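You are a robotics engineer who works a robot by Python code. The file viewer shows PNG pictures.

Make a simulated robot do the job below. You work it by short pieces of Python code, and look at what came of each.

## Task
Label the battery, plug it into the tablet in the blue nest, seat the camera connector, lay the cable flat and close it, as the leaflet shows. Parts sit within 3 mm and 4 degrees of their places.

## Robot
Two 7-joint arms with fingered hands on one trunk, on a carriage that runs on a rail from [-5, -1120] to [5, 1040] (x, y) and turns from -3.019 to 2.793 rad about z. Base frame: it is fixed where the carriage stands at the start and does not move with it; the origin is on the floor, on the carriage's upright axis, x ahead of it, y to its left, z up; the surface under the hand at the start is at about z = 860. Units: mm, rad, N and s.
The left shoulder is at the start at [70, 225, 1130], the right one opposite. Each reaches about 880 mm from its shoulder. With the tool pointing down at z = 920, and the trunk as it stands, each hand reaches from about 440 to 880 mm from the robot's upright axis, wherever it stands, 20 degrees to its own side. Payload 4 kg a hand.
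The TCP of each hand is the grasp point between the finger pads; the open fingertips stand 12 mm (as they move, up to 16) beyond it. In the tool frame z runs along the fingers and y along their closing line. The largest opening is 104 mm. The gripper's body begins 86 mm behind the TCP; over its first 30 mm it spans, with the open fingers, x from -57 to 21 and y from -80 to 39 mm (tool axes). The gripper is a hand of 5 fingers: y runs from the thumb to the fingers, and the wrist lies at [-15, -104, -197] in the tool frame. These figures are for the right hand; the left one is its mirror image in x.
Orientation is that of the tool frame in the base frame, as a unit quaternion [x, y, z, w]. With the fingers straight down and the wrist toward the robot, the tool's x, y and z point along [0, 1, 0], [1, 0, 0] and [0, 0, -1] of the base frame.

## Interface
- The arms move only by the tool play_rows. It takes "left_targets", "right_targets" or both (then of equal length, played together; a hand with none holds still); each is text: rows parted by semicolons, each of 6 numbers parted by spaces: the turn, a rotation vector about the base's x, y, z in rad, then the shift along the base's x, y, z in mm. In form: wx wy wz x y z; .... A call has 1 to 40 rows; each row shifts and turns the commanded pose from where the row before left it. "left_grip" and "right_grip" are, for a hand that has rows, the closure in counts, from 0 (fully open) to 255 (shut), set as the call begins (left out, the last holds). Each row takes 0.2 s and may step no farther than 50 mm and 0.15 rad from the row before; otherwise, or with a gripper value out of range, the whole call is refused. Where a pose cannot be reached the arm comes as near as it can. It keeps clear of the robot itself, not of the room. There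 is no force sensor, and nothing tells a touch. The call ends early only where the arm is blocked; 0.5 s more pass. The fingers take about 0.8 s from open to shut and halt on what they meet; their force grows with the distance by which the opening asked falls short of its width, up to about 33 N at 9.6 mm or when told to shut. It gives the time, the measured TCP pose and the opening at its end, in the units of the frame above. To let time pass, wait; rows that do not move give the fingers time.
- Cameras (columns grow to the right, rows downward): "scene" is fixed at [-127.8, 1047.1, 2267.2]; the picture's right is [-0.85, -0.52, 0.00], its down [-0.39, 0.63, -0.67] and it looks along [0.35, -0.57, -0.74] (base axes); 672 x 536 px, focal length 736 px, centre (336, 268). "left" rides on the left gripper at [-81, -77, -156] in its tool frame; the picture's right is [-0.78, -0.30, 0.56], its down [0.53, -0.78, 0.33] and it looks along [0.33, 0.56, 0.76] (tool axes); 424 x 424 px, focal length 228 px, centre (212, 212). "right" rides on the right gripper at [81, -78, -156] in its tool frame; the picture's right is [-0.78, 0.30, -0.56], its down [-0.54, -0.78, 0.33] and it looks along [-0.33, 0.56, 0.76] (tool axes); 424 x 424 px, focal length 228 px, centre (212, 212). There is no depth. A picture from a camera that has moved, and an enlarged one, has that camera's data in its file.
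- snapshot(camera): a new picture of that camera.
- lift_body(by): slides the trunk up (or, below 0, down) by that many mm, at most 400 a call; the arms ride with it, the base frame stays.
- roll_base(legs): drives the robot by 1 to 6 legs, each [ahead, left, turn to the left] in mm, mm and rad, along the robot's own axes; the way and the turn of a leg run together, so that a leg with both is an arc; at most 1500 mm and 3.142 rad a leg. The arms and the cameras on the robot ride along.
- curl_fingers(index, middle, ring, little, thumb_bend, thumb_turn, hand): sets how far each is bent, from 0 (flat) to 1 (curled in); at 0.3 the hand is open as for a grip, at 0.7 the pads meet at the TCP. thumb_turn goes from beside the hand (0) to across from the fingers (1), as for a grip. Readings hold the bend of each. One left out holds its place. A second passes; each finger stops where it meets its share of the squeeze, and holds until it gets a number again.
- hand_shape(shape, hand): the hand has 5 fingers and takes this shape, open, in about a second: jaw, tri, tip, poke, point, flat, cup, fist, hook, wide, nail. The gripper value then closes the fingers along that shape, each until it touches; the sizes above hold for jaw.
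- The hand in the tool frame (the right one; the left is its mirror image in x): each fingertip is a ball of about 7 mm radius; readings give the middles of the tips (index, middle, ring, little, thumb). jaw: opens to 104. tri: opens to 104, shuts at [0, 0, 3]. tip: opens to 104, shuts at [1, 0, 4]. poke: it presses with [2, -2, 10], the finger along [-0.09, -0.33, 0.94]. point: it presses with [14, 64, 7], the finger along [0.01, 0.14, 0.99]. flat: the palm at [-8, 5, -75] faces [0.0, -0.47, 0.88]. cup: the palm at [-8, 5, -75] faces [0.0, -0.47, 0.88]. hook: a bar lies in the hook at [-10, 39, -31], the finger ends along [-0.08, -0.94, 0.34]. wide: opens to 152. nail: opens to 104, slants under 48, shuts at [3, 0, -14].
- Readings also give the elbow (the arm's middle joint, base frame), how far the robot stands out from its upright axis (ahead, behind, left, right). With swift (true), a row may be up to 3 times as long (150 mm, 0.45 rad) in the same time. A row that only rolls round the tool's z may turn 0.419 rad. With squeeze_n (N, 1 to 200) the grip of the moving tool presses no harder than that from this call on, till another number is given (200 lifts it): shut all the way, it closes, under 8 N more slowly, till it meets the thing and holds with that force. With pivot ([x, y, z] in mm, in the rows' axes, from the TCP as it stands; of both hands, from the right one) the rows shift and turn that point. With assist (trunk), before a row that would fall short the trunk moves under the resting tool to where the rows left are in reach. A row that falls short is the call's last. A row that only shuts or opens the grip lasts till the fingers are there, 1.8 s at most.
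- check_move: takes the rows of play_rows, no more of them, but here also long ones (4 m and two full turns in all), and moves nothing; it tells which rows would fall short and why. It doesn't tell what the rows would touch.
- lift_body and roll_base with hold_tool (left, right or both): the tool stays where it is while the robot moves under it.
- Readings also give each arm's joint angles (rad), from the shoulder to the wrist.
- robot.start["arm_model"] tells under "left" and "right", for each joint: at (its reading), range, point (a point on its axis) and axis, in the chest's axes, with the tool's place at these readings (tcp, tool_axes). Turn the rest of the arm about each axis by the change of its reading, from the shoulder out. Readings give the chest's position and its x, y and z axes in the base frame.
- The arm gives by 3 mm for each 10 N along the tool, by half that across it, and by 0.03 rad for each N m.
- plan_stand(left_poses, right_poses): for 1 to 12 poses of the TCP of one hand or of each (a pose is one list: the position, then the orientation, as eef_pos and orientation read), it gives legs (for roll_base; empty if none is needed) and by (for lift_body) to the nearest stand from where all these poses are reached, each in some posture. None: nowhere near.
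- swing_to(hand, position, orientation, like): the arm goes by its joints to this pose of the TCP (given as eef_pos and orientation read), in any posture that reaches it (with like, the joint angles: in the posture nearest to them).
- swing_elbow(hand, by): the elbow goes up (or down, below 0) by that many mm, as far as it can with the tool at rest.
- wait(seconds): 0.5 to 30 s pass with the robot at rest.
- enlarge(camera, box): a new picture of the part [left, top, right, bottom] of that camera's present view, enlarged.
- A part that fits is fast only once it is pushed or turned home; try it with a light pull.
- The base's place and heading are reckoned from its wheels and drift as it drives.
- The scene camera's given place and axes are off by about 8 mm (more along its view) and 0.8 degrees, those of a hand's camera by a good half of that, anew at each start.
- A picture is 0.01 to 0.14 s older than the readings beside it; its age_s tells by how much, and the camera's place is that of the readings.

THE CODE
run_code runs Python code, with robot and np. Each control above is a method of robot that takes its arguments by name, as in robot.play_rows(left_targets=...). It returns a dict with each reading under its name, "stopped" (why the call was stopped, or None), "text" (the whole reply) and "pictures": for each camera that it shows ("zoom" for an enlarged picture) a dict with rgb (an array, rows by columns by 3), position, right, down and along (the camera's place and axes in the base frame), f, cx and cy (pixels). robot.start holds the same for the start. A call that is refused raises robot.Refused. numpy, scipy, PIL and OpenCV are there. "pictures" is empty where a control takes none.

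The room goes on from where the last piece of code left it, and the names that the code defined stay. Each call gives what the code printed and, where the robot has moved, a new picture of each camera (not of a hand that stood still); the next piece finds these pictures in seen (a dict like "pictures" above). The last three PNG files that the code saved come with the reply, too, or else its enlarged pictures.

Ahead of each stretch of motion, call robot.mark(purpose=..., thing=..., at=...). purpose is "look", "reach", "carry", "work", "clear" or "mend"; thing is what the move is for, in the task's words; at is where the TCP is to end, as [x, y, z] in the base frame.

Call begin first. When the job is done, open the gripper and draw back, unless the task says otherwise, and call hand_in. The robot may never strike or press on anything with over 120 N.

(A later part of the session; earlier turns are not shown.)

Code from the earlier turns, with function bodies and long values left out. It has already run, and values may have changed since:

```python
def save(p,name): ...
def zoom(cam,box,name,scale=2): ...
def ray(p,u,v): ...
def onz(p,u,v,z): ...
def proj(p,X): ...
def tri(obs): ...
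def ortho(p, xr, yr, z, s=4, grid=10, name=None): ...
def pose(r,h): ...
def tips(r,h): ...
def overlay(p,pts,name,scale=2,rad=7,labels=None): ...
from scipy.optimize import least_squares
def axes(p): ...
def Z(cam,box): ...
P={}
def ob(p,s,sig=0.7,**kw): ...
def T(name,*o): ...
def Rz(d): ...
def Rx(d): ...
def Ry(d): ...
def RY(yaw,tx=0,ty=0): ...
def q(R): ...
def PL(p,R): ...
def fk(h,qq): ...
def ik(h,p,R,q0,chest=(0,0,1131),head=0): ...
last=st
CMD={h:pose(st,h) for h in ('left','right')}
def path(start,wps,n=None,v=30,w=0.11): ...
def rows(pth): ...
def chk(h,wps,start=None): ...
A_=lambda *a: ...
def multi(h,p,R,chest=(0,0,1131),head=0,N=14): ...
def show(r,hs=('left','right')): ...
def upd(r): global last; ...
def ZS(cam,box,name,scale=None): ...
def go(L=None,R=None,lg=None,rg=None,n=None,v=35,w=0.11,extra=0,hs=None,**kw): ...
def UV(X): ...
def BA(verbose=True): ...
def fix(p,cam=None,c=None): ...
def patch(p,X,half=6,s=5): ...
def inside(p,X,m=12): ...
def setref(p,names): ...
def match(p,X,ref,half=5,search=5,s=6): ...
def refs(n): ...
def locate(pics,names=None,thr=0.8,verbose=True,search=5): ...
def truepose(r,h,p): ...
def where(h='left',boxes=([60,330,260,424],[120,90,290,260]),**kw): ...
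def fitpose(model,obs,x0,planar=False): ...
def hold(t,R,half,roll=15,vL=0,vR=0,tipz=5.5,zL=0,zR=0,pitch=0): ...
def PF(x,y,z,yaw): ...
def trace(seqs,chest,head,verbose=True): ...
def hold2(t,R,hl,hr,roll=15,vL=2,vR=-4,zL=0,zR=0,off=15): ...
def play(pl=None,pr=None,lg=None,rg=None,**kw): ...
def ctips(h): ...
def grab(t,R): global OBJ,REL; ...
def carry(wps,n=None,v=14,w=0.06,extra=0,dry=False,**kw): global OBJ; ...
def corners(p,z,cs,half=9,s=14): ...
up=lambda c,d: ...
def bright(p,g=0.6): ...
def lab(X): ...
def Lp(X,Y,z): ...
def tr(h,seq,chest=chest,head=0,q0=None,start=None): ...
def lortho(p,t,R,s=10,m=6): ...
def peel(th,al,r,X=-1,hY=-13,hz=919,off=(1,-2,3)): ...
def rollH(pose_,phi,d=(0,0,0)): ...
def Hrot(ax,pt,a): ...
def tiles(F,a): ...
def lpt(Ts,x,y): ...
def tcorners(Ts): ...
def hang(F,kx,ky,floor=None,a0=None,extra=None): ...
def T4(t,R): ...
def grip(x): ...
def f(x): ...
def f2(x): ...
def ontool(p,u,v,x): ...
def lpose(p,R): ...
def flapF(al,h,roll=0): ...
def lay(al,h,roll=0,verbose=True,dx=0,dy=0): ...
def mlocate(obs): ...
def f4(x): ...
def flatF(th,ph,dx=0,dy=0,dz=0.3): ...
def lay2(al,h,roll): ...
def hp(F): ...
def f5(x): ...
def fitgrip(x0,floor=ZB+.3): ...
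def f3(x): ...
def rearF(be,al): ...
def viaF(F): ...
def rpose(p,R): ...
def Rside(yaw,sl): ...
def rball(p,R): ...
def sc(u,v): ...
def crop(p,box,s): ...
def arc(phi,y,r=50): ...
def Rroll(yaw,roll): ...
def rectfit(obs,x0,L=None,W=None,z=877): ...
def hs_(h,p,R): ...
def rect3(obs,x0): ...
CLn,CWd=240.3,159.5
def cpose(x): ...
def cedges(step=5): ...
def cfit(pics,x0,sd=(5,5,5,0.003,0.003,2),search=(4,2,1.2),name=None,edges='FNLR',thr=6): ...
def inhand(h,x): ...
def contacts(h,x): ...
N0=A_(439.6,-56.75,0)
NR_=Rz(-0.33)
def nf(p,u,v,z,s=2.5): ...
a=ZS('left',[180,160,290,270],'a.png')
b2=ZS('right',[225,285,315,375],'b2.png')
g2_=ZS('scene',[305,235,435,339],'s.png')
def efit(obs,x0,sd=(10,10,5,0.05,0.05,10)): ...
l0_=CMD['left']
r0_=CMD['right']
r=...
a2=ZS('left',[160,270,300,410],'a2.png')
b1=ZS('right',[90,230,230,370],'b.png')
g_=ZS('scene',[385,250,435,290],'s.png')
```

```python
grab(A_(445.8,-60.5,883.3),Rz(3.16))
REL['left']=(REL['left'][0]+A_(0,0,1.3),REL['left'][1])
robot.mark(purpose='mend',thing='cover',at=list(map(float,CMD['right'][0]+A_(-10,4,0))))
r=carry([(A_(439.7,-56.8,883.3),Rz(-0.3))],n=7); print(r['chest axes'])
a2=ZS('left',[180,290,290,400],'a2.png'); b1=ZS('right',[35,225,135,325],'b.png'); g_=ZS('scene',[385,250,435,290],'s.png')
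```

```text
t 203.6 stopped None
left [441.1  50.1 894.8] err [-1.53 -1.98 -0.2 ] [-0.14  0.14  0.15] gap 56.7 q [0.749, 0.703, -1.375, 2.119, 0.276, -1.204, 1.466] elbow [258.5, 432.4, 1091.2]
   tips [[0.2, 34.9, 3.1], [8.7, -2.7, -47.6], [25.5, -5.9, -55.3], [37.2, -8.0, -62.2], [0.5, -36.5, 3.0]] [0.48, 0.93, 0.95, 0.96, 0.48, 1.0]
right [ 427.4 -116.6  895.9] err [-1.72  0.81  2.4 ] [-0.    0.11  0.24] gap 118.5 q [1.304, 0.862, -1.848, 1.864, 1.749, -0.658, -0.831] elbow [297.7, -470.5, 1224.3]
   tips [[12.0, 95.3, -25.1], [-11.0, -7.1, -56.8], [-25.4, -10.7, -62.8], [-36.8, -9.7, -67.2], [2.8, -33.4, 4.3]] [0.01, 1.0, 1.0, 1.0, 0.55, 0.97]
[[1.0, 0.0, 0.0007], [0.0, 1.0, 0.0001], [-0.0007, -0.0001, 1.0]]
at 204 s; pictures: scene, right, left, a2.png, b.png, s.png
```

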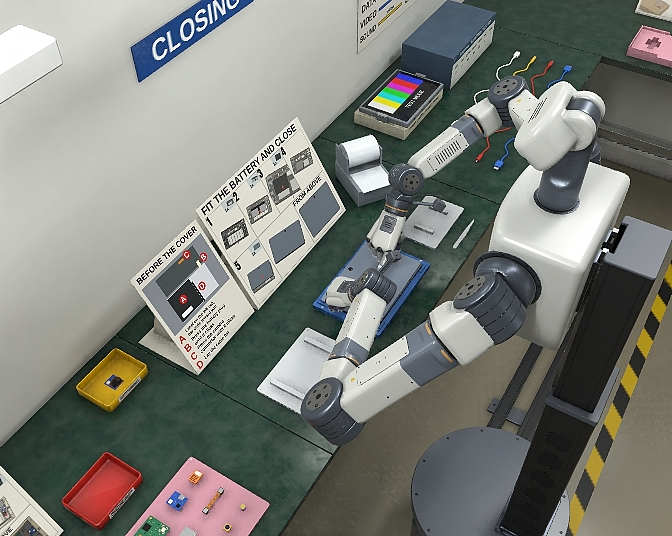

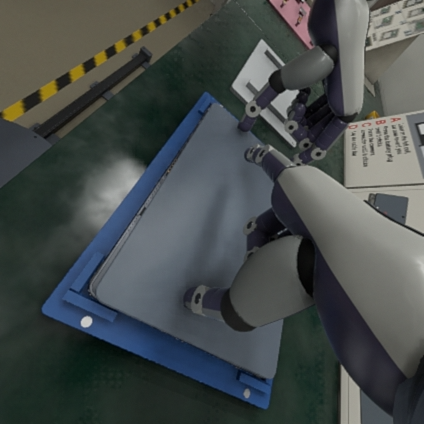

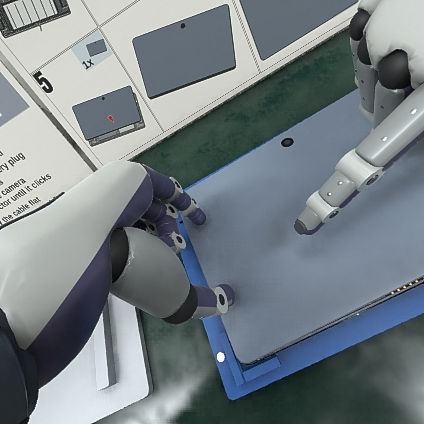

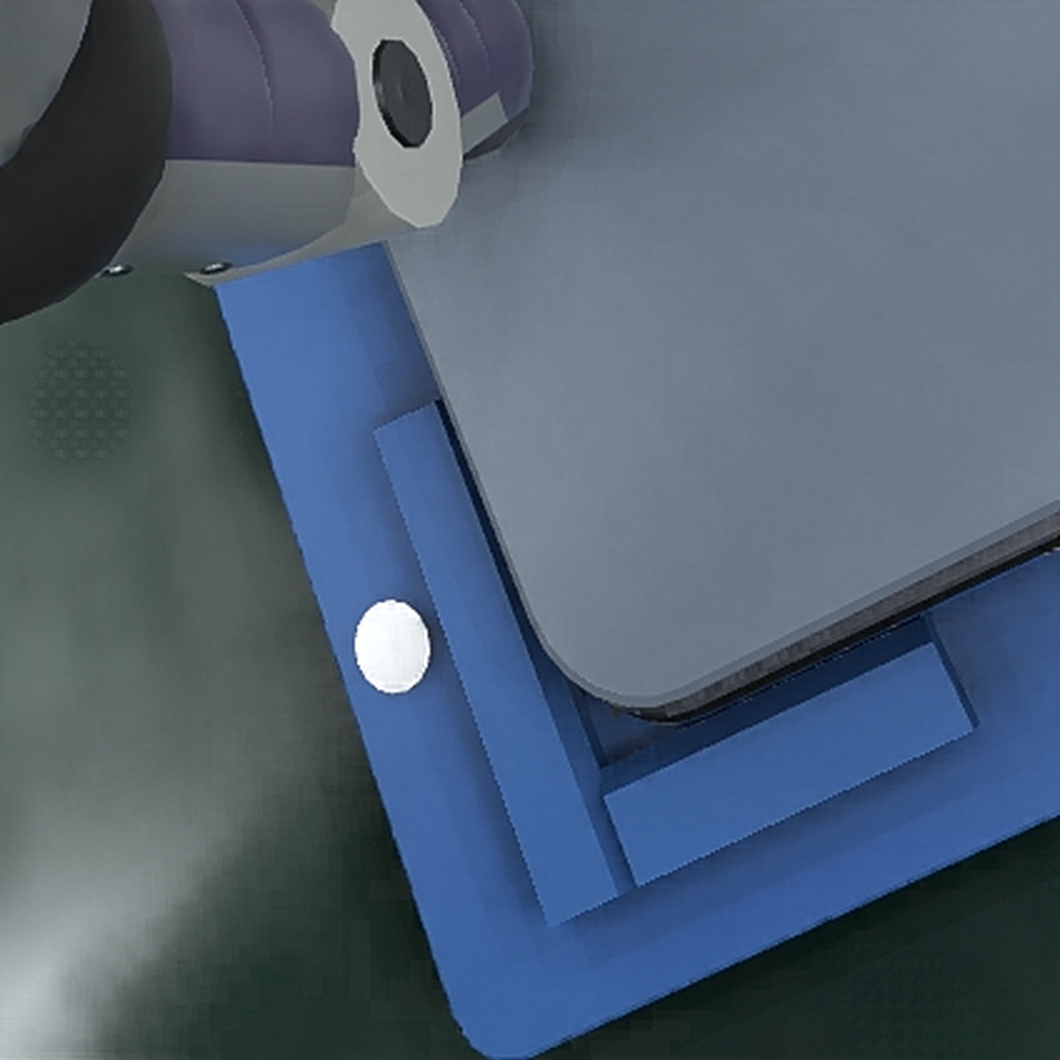

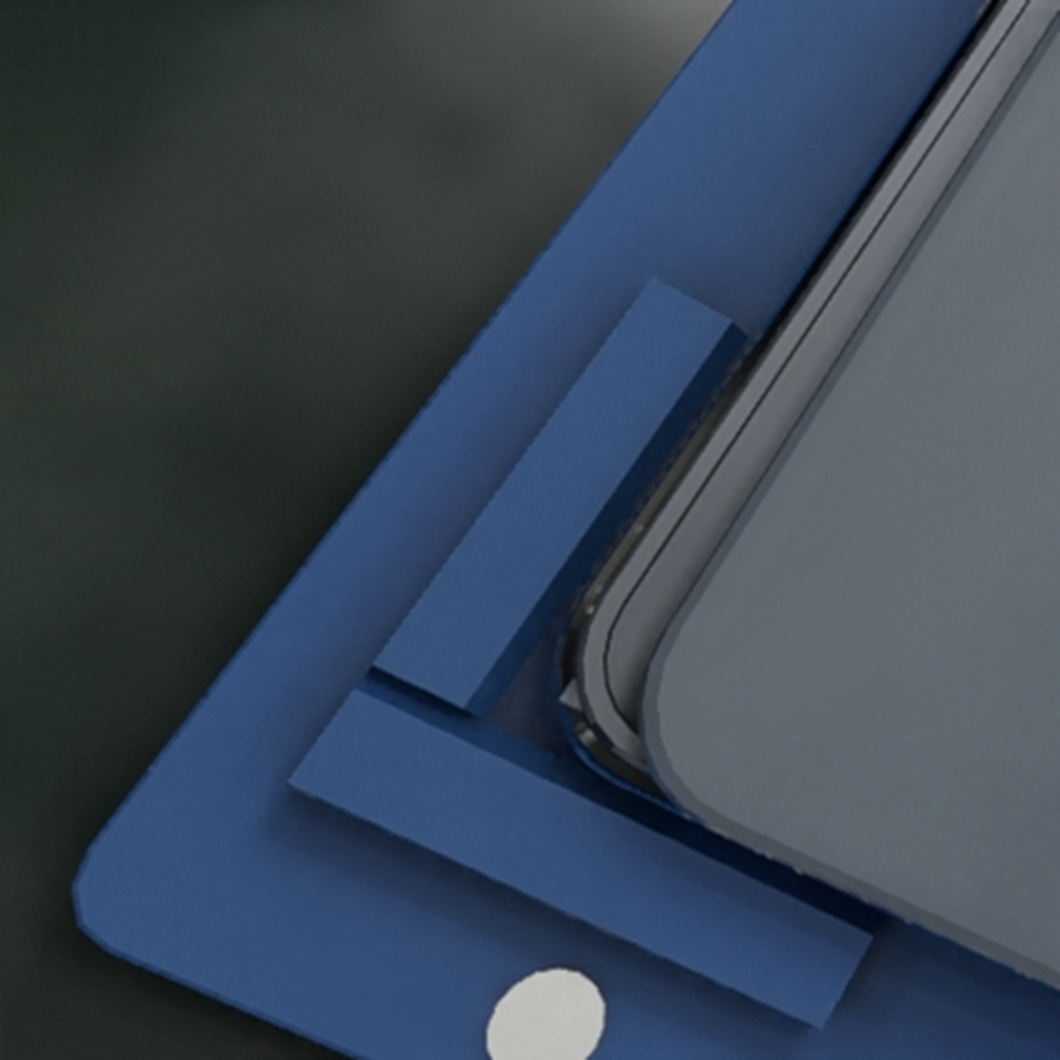

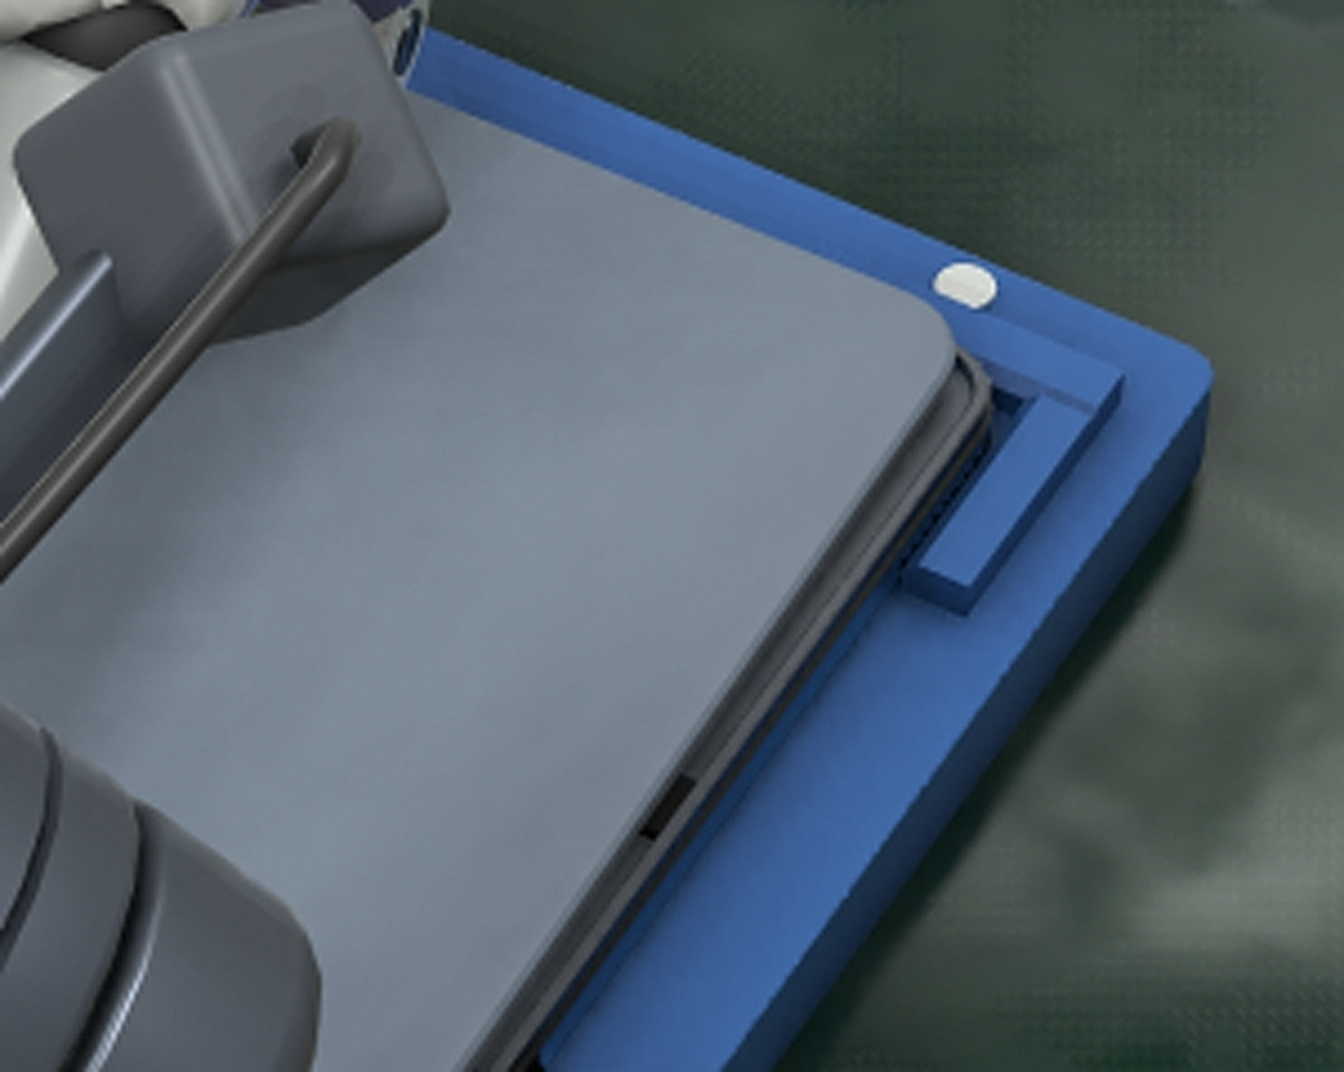

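```python
a=ZS('left',[170,150,280,260],'a.png'); b2=ZS('right',[205,325,304,424],'b2.png'); g2_=ZS('scene',[305,235,435,339],'s.png')
```

```text
at 204 s; pictures: a.png, b2.png, s.png
```

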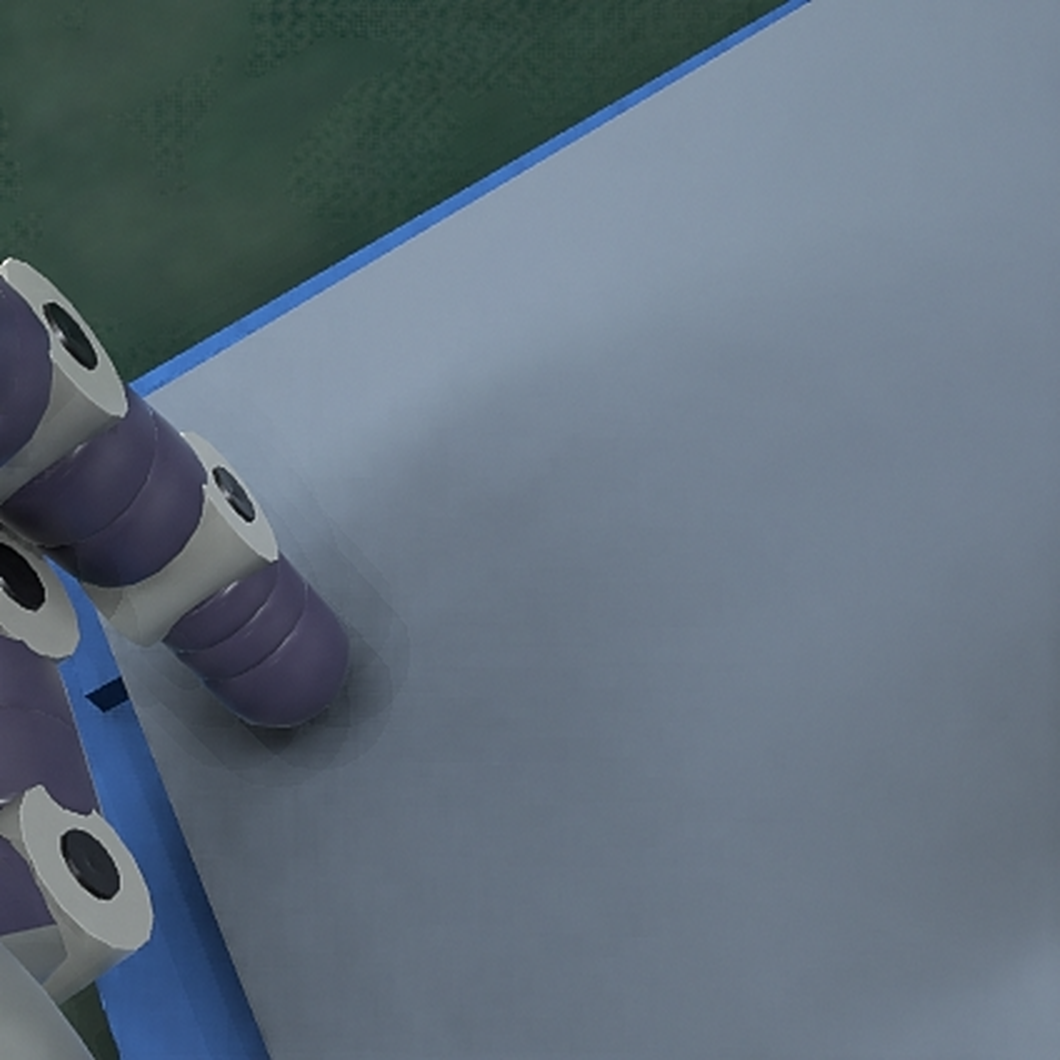

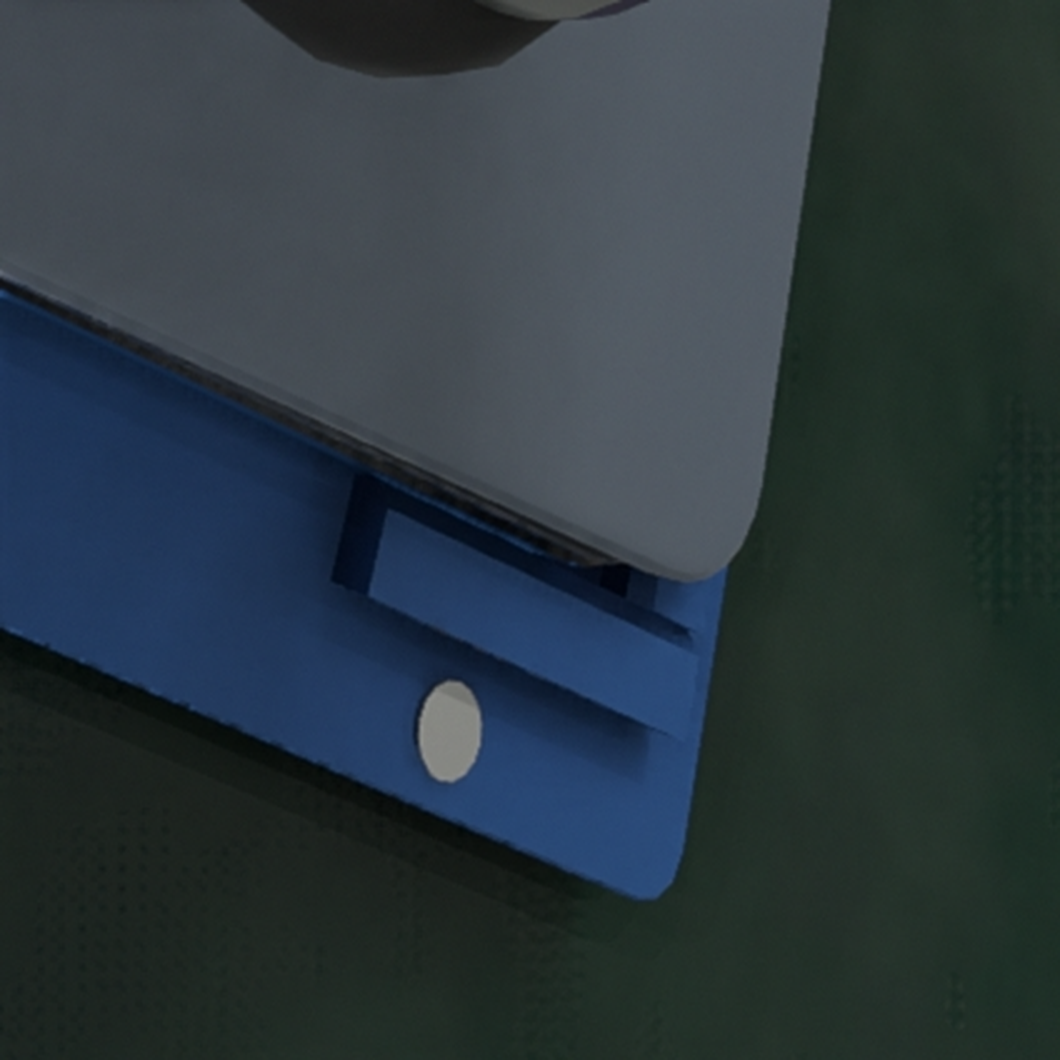

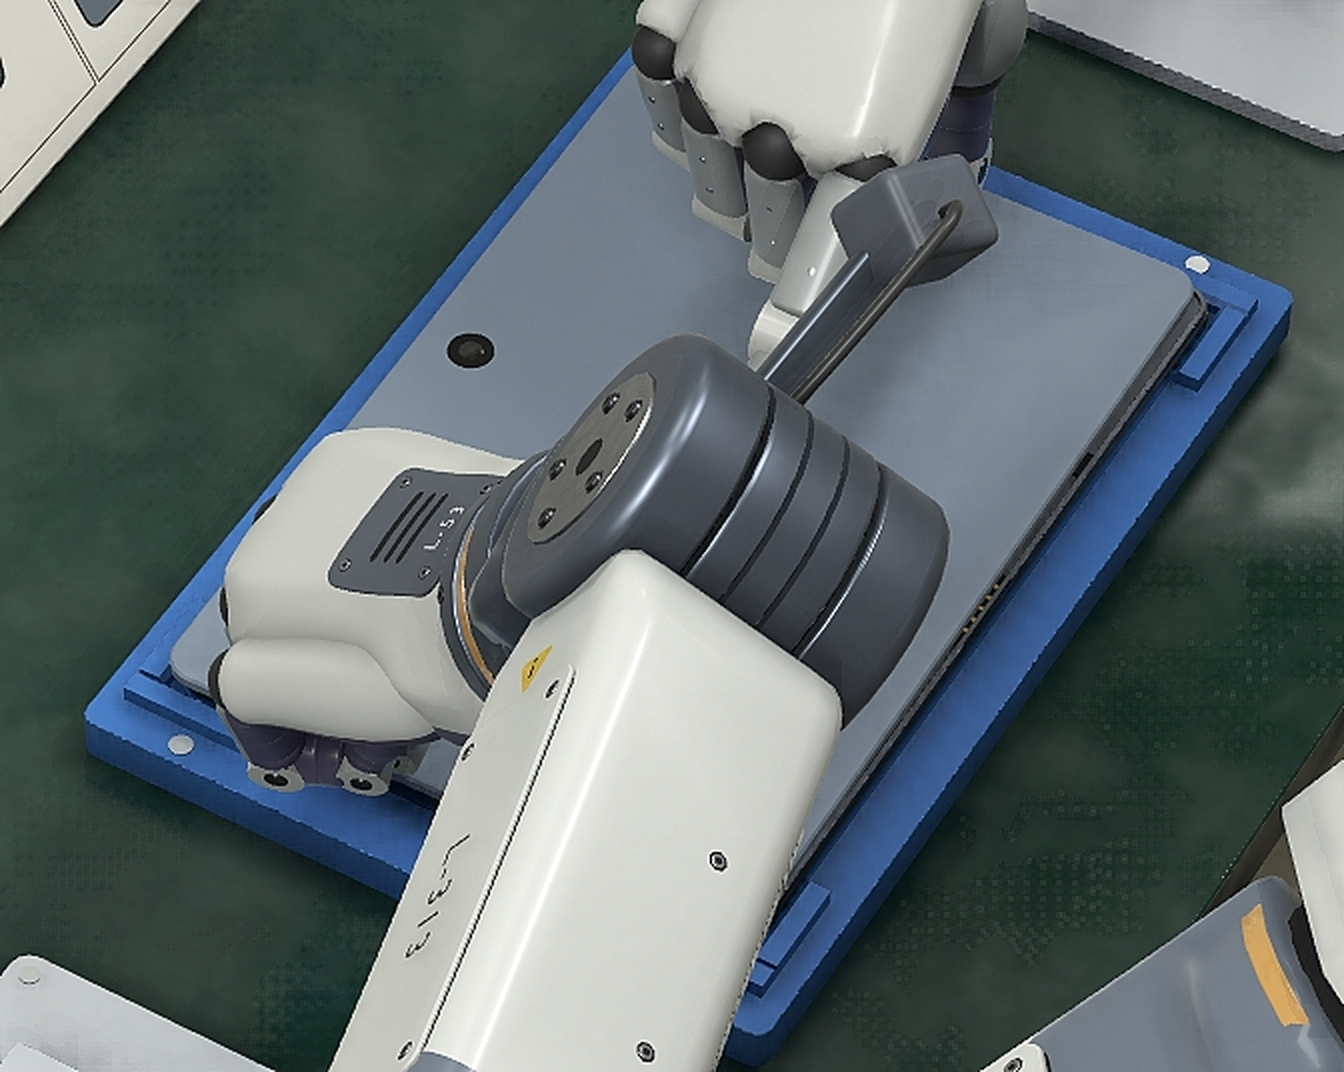

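```python
mlocate([(a2,2.5,{'ndotNL':(392,646),'NLsi':(435,402),'NLso':(374,431),'NLco':(553,927),'NLci':(620,895),'NLli':(604,796),'NLlo':(640,885),'NLeo':(975,728),'NLei':(933,642)}),(a,2.5,{'FLso':(85,694)})])
mlocate([(b1,2.5,{'ndotNR':(546,1023),'NRco':(290,780),'NRci':(357,688),'NRsi':(873,936),'NRso':(824,1026),'NRlo':(373,662),'NRli':(464,708),'NRei':(732,321),'NReo':(655,277)}),(b2,2.5,{'ndotFR':(450,731),'FRco':(683,741),'FRci':(697,651),'FRso':(369,596),'FRsi':(385,508)})])
xc=efit([(a2,2.5,'L',385,245,-1),(a2,2.5,'L',548,650,-1),(a2,2.5,'N',680,697,-3.2),(a2,2.5,'N',1060,513,-3.2),(a,2.5,'L',108,640,-1),(a,2.5,'L',272,1060,-1),(a,2.5,'F',145,397,-1),(a,2.5,'F',811,0,-1),
 (b1,2.5,'N',665,628,-3.2),(b1,2.5,'N',1055,0,-3.2),(b1,2.5,'R',720,835,-3.2),(b1,2.5,'R',1060,988,-3.2),(b2,2.5,'R',0,275,-3.2),(b2,2.5,'R',640,572,-3.2),(b2,2.5,'F',760,500,-1),(b2,2.5,'F',830,0,-1),
 (g_,2,'R',412,92,-1),(g_,2,'R',915,297,-1),(g_,2,'N',945,378,-3.2),(g_,2,'N',470,1072,-3.2),(g2_,2,'F',637,67,-1),(g2_,2,'F',175,648,-1)],[441,-57,883,0,0,0])
print('rim',nf(b1,597,612,880),nf(b1,990,0,880),nf(a2,690,707,880),nf(a2,1060,535,880))
```

```text
[-0.32  0.09 -0.  ] [-0.52 -1.28  1.22] [ 0.7  0.4  1.5 -1.5 -1.   0.5 -3.4  0.2  0.7 -1.  -0.7 -1.3 -1.3  1.7  0.9  2.2  0.5 -1.8 -0.1  0.8 -0.9  0.3 -0.  -0.4 -0.9  0.9]
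[ 0.28 -0.24  0.27] [0.59 1.37 1.24] [ 0.1  1.9 -1.4  1.9  1.3 -2.1  0.6 -3.1 -3.2  1.6 -0.2  0.4  1.4 -0.2  1.7 -0.1 -1.3 -0.7  0.5 -0.8 -0.1  1.1  0.   1.2 -3.  -0.4  0.1 -3.   0.8
 -0.7  0.8  0.4  1.   0.9]
cover [442.21 -56.52 882.87] tilt [-0.01 -0.49] yaw 0.59 [ 0.2 -0.1 -0.2  0.   0.1  0.2  0.1 -0.1 -0.   0.6 -0.1  0.  -0.2 -0.4 -0.2 -0.2  0.3  0.  -0.8 -0.   0.8  0.1]
 NL,NR,FL,FR [[-79.0, 119.1, 882.2], [-75.2, -121.2, 882.2], [80.4, 121.7, 883.5], [84.3, -118.6, 883.6]]
rim [-79.1, -113.6] [-80.3, -68.6] [-79.5, 111.3] [-79.6, 82.9]
at 204 s; pictures: none, as the robot has not moved
```

```python
t0,R0c=OBJ
r=carry([(t0+A_(-2.5,-0.2,0),Rz(-0.85)@R0c)],n=4); print(r['chest axes'])
a2=ZS('left',[180,290,290,400],'a2.png'); b1=ZS('right',[40,235,140,335],'b.png'); g_=ZS('scene',[385,250,435,290],'s.png')
```

```text
t 204.9 stopped None
left [439.6  51.9 894. ] err [-2.15  0.08 -1.  ] [-0.3   0.19  0.01] gap 56.2 q [0.749, 0.712, -1.377, 2.117, 0.286, -1.187, 1.454] elbow [256.3, 433.0, 1095.8]
   tips [[0.2, 34.9, 3.1], [8.7, -2.7, -47.6], [25.5, -5.9, -55.3], [37.2, -8.0, -62.2], [0.3, -35.4, 1.5]] [0.48, 0.93, 0.95, 0.96, 0.5, 1.0]
right [ 425.2 -115.9  895.9] err [-0.52  1.55  2.4 ] [ 0.12 -0.23 -0.17] gap 109.7 q [1.306, 0.873, -1.857, 1.887, 1.709, -0.632, -0.785] elbow [294.0, -469.8, 1221.0]
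   tips [[12.0, 95.3, -25.1], [-11.0, -7.1, -56.8], [-25.4, -10.7, -62.8], [-36.8, -9.7, -67.2], [-3.9, -24.8, 1.8]] [0.01, 1.0, 1.0, 1.0, 0.53, 1.0]
[[1.0, 0.0001, 0.0007], [-0.0001, 1.0, -0.0002], [-0.0007, 0.0002, 1.0]]
at 205 s; pictures: scene, right, a2.png, b.png, s.png
```

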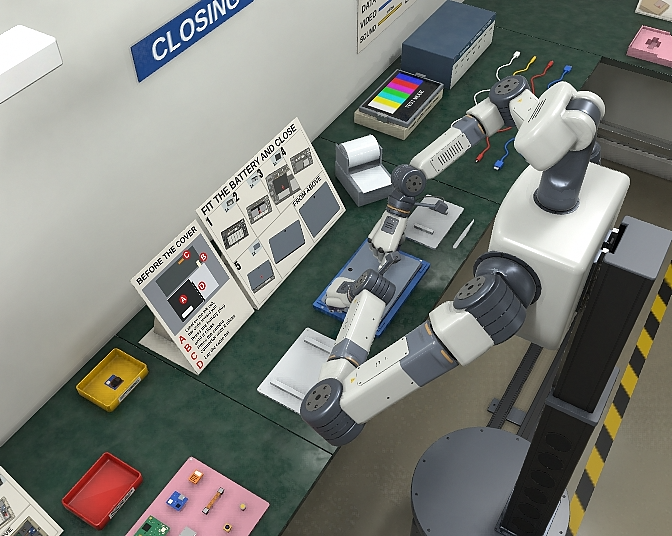

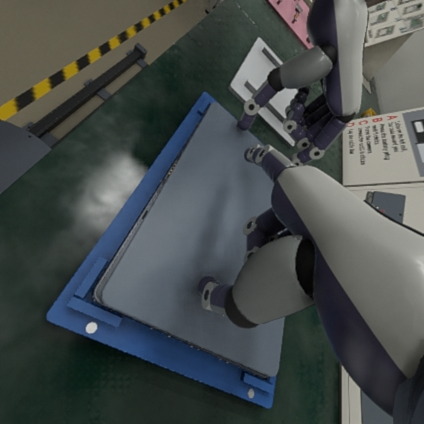

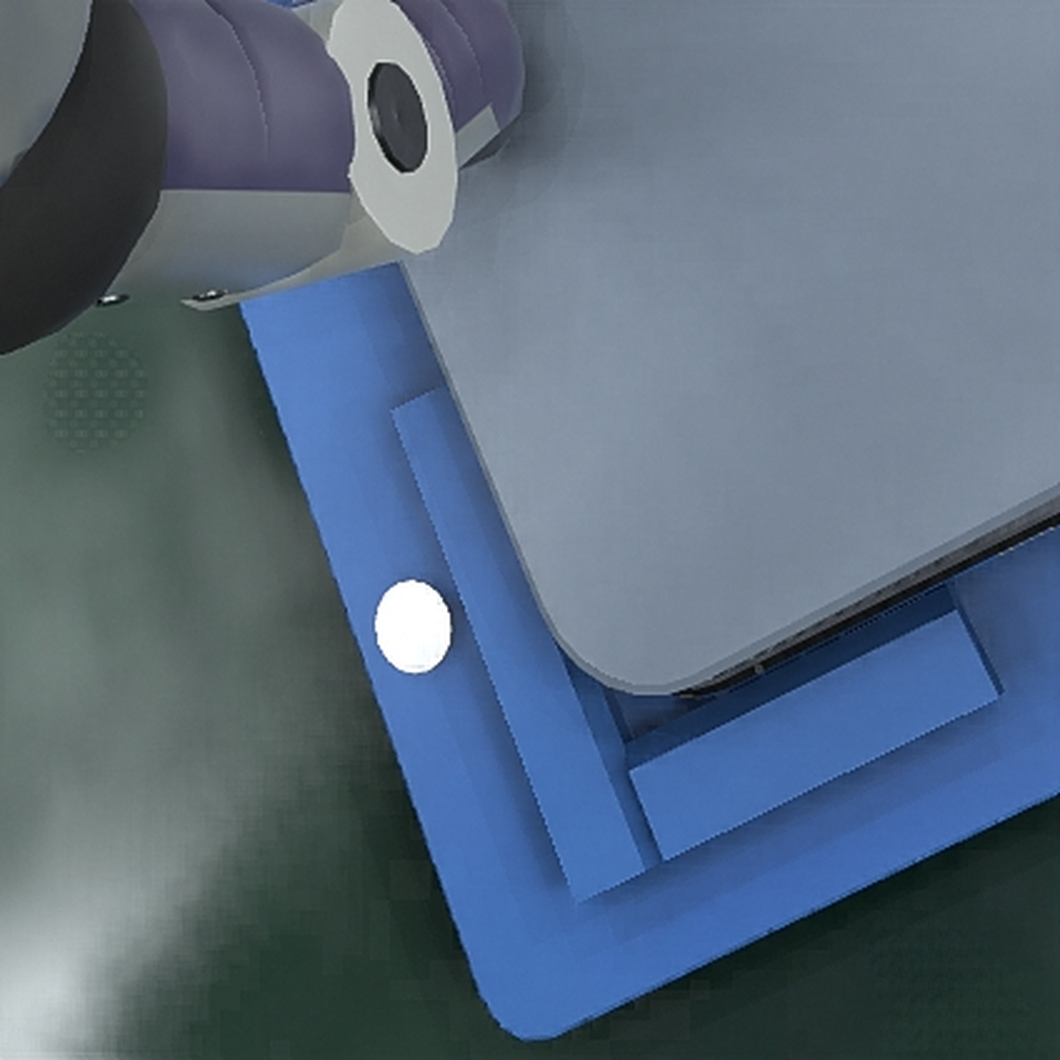

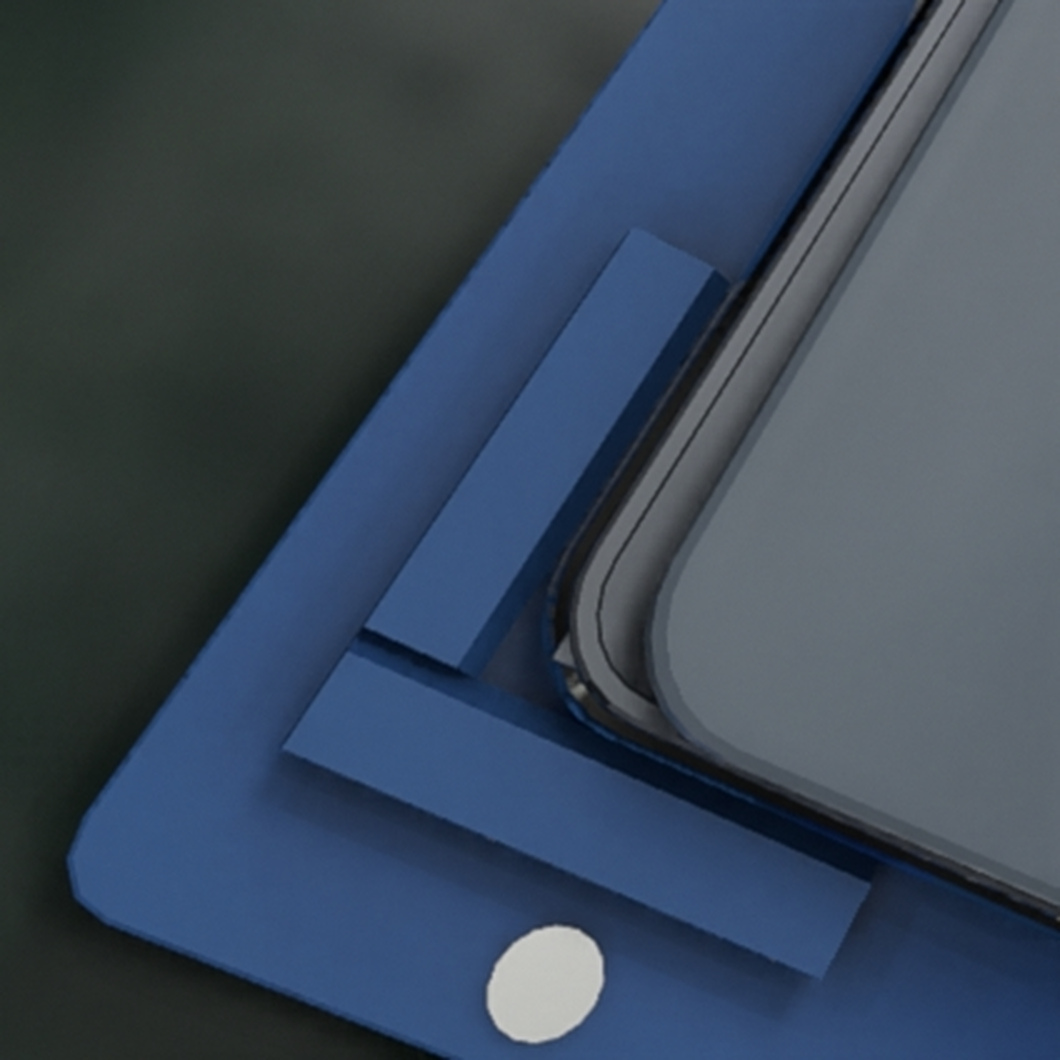

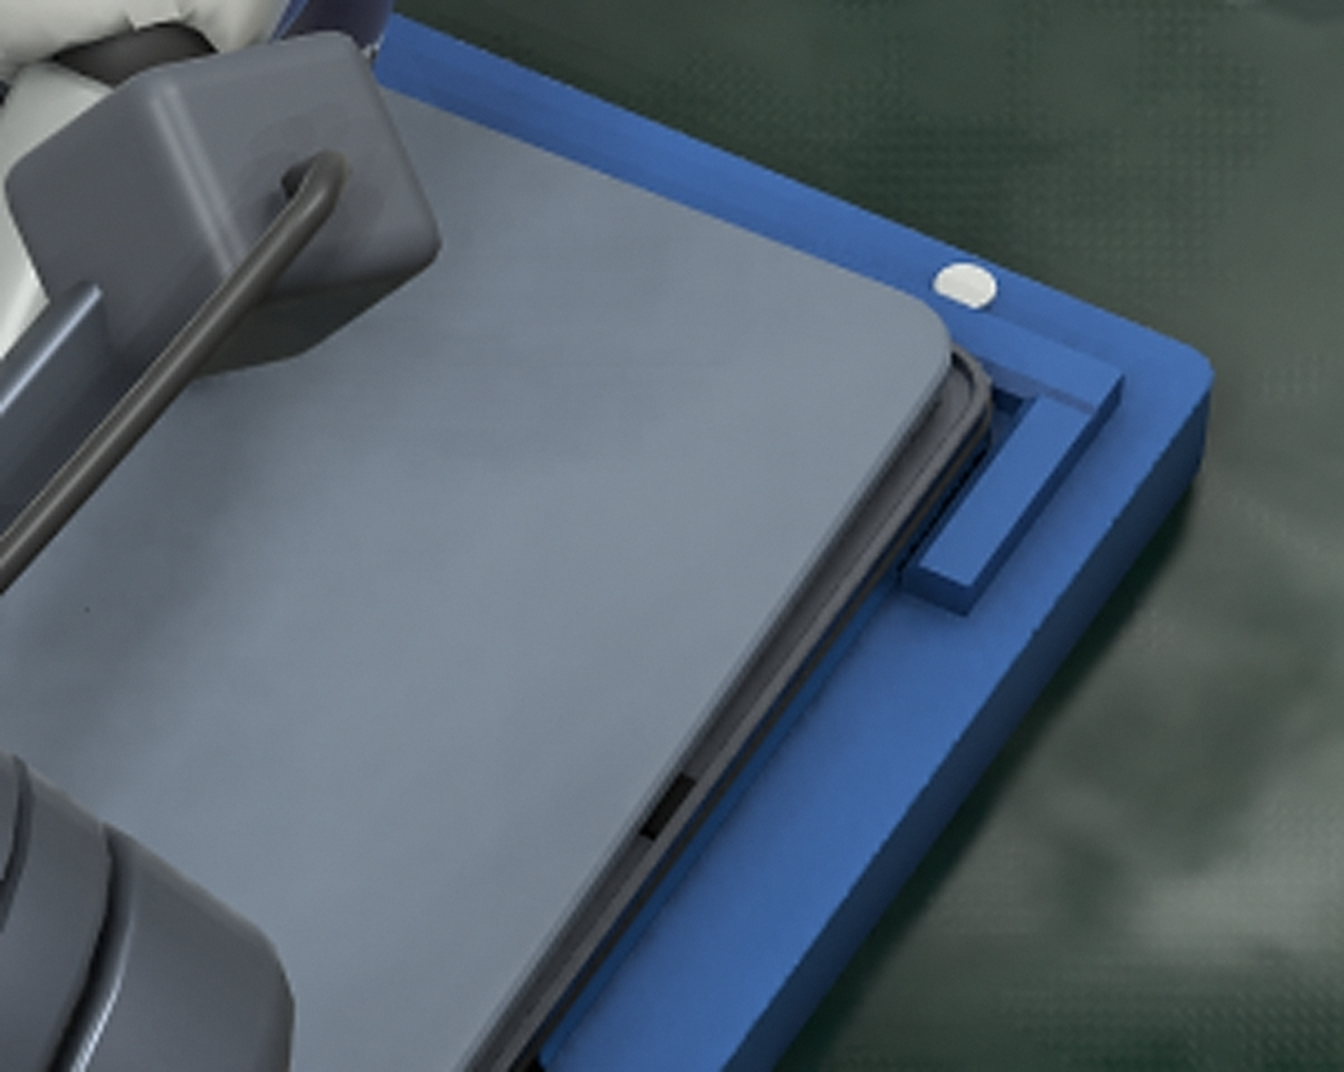

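```python
Rr=RY(92)
robot.mark(purpose='mend',thing='cover',at=[442,-160,891])
r=go(R=[up(CMD['right'],(1.5,0,8))+(5,),(A_(442,-158,907),Rr,18)])
r=upd(robot.hand_shape(shape='poke',hand='right')); show(r)
a2=ZS('left',[180,290,290,400],'a2.png'); p=robot.snapshot(camera='right')['pictures']['right']; p['cam']='right'; uv=proj(fix(p),P['NRli']); b1=ZS('right',[uv[0]-40,uv[1]-60,uv[0]+60,uv[1]+40],'b.png'); g_=ZS('scene',[385,250,435,290],'s.png')
```

```text
rows 7
t 206.8 stopped None
right [ 441.  -157.2  907. ] err [-1.   0.8  0. ] [-0.11 -0.12 -0.05] gap 117.7 q [1.309, 0.949, -1.81, 1.833, 1.864, -0.728, -0.995] elbow [274.5, -490.3, 1231.8]
   tips [[12.0, 95.3, -25.1], [-11.0, -7.1, -56.8], [-25.4, -10.7, -62.8], [-36.8, -9.7, -67.2], [-11.0, -31.9, 2.4]] [0.01, 1.0, 1.0, 1.0, 0.58, 1.0]
t 208.4 stopped None
left [441.7  51.6 894.5] err [-0.05 -0.22 -0.5 ] [-0.29  0.35 -0.01] gap 57.1 q [0.749, 0.712, -1.377, 2.115, 0.288, -1.185, 1.45] elbow [260.0, 432.8, 1094.8]
   tips [[0.2, 34.9, 3.1], [8.7, -2.7, -47.6], [25.5, -5.9, -55.3], [37.2, -8.0, -62.2], [-0.1, -36.7, 3.3]] [0.48, 0.93, 0.95, 0.96, 0.48, 1.0]
right [ 441.  -157.1  907.2] err [-1.   0.9  0.2] [-0.11 -0.12 -0.05] gap 0.0 q [1.309, 0.949, -1.81, 1.834, 1.862, -0.726, -0.993] elbow [274.5, -490.3, 1231.8]
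   tips [[2.1, 6.3, 4.5], [-8.8, -3.0, -42.2], [-25.2, -7.0, -51.8], [-38.9, -9.1, -57.2], [10.1, 0.5, -38.0]] [0.67, 0.9, 0.93, 0.93, 1.0, 0.95]
at 208 s; pictures: scene, right, a2.png, b.png, s.png
```

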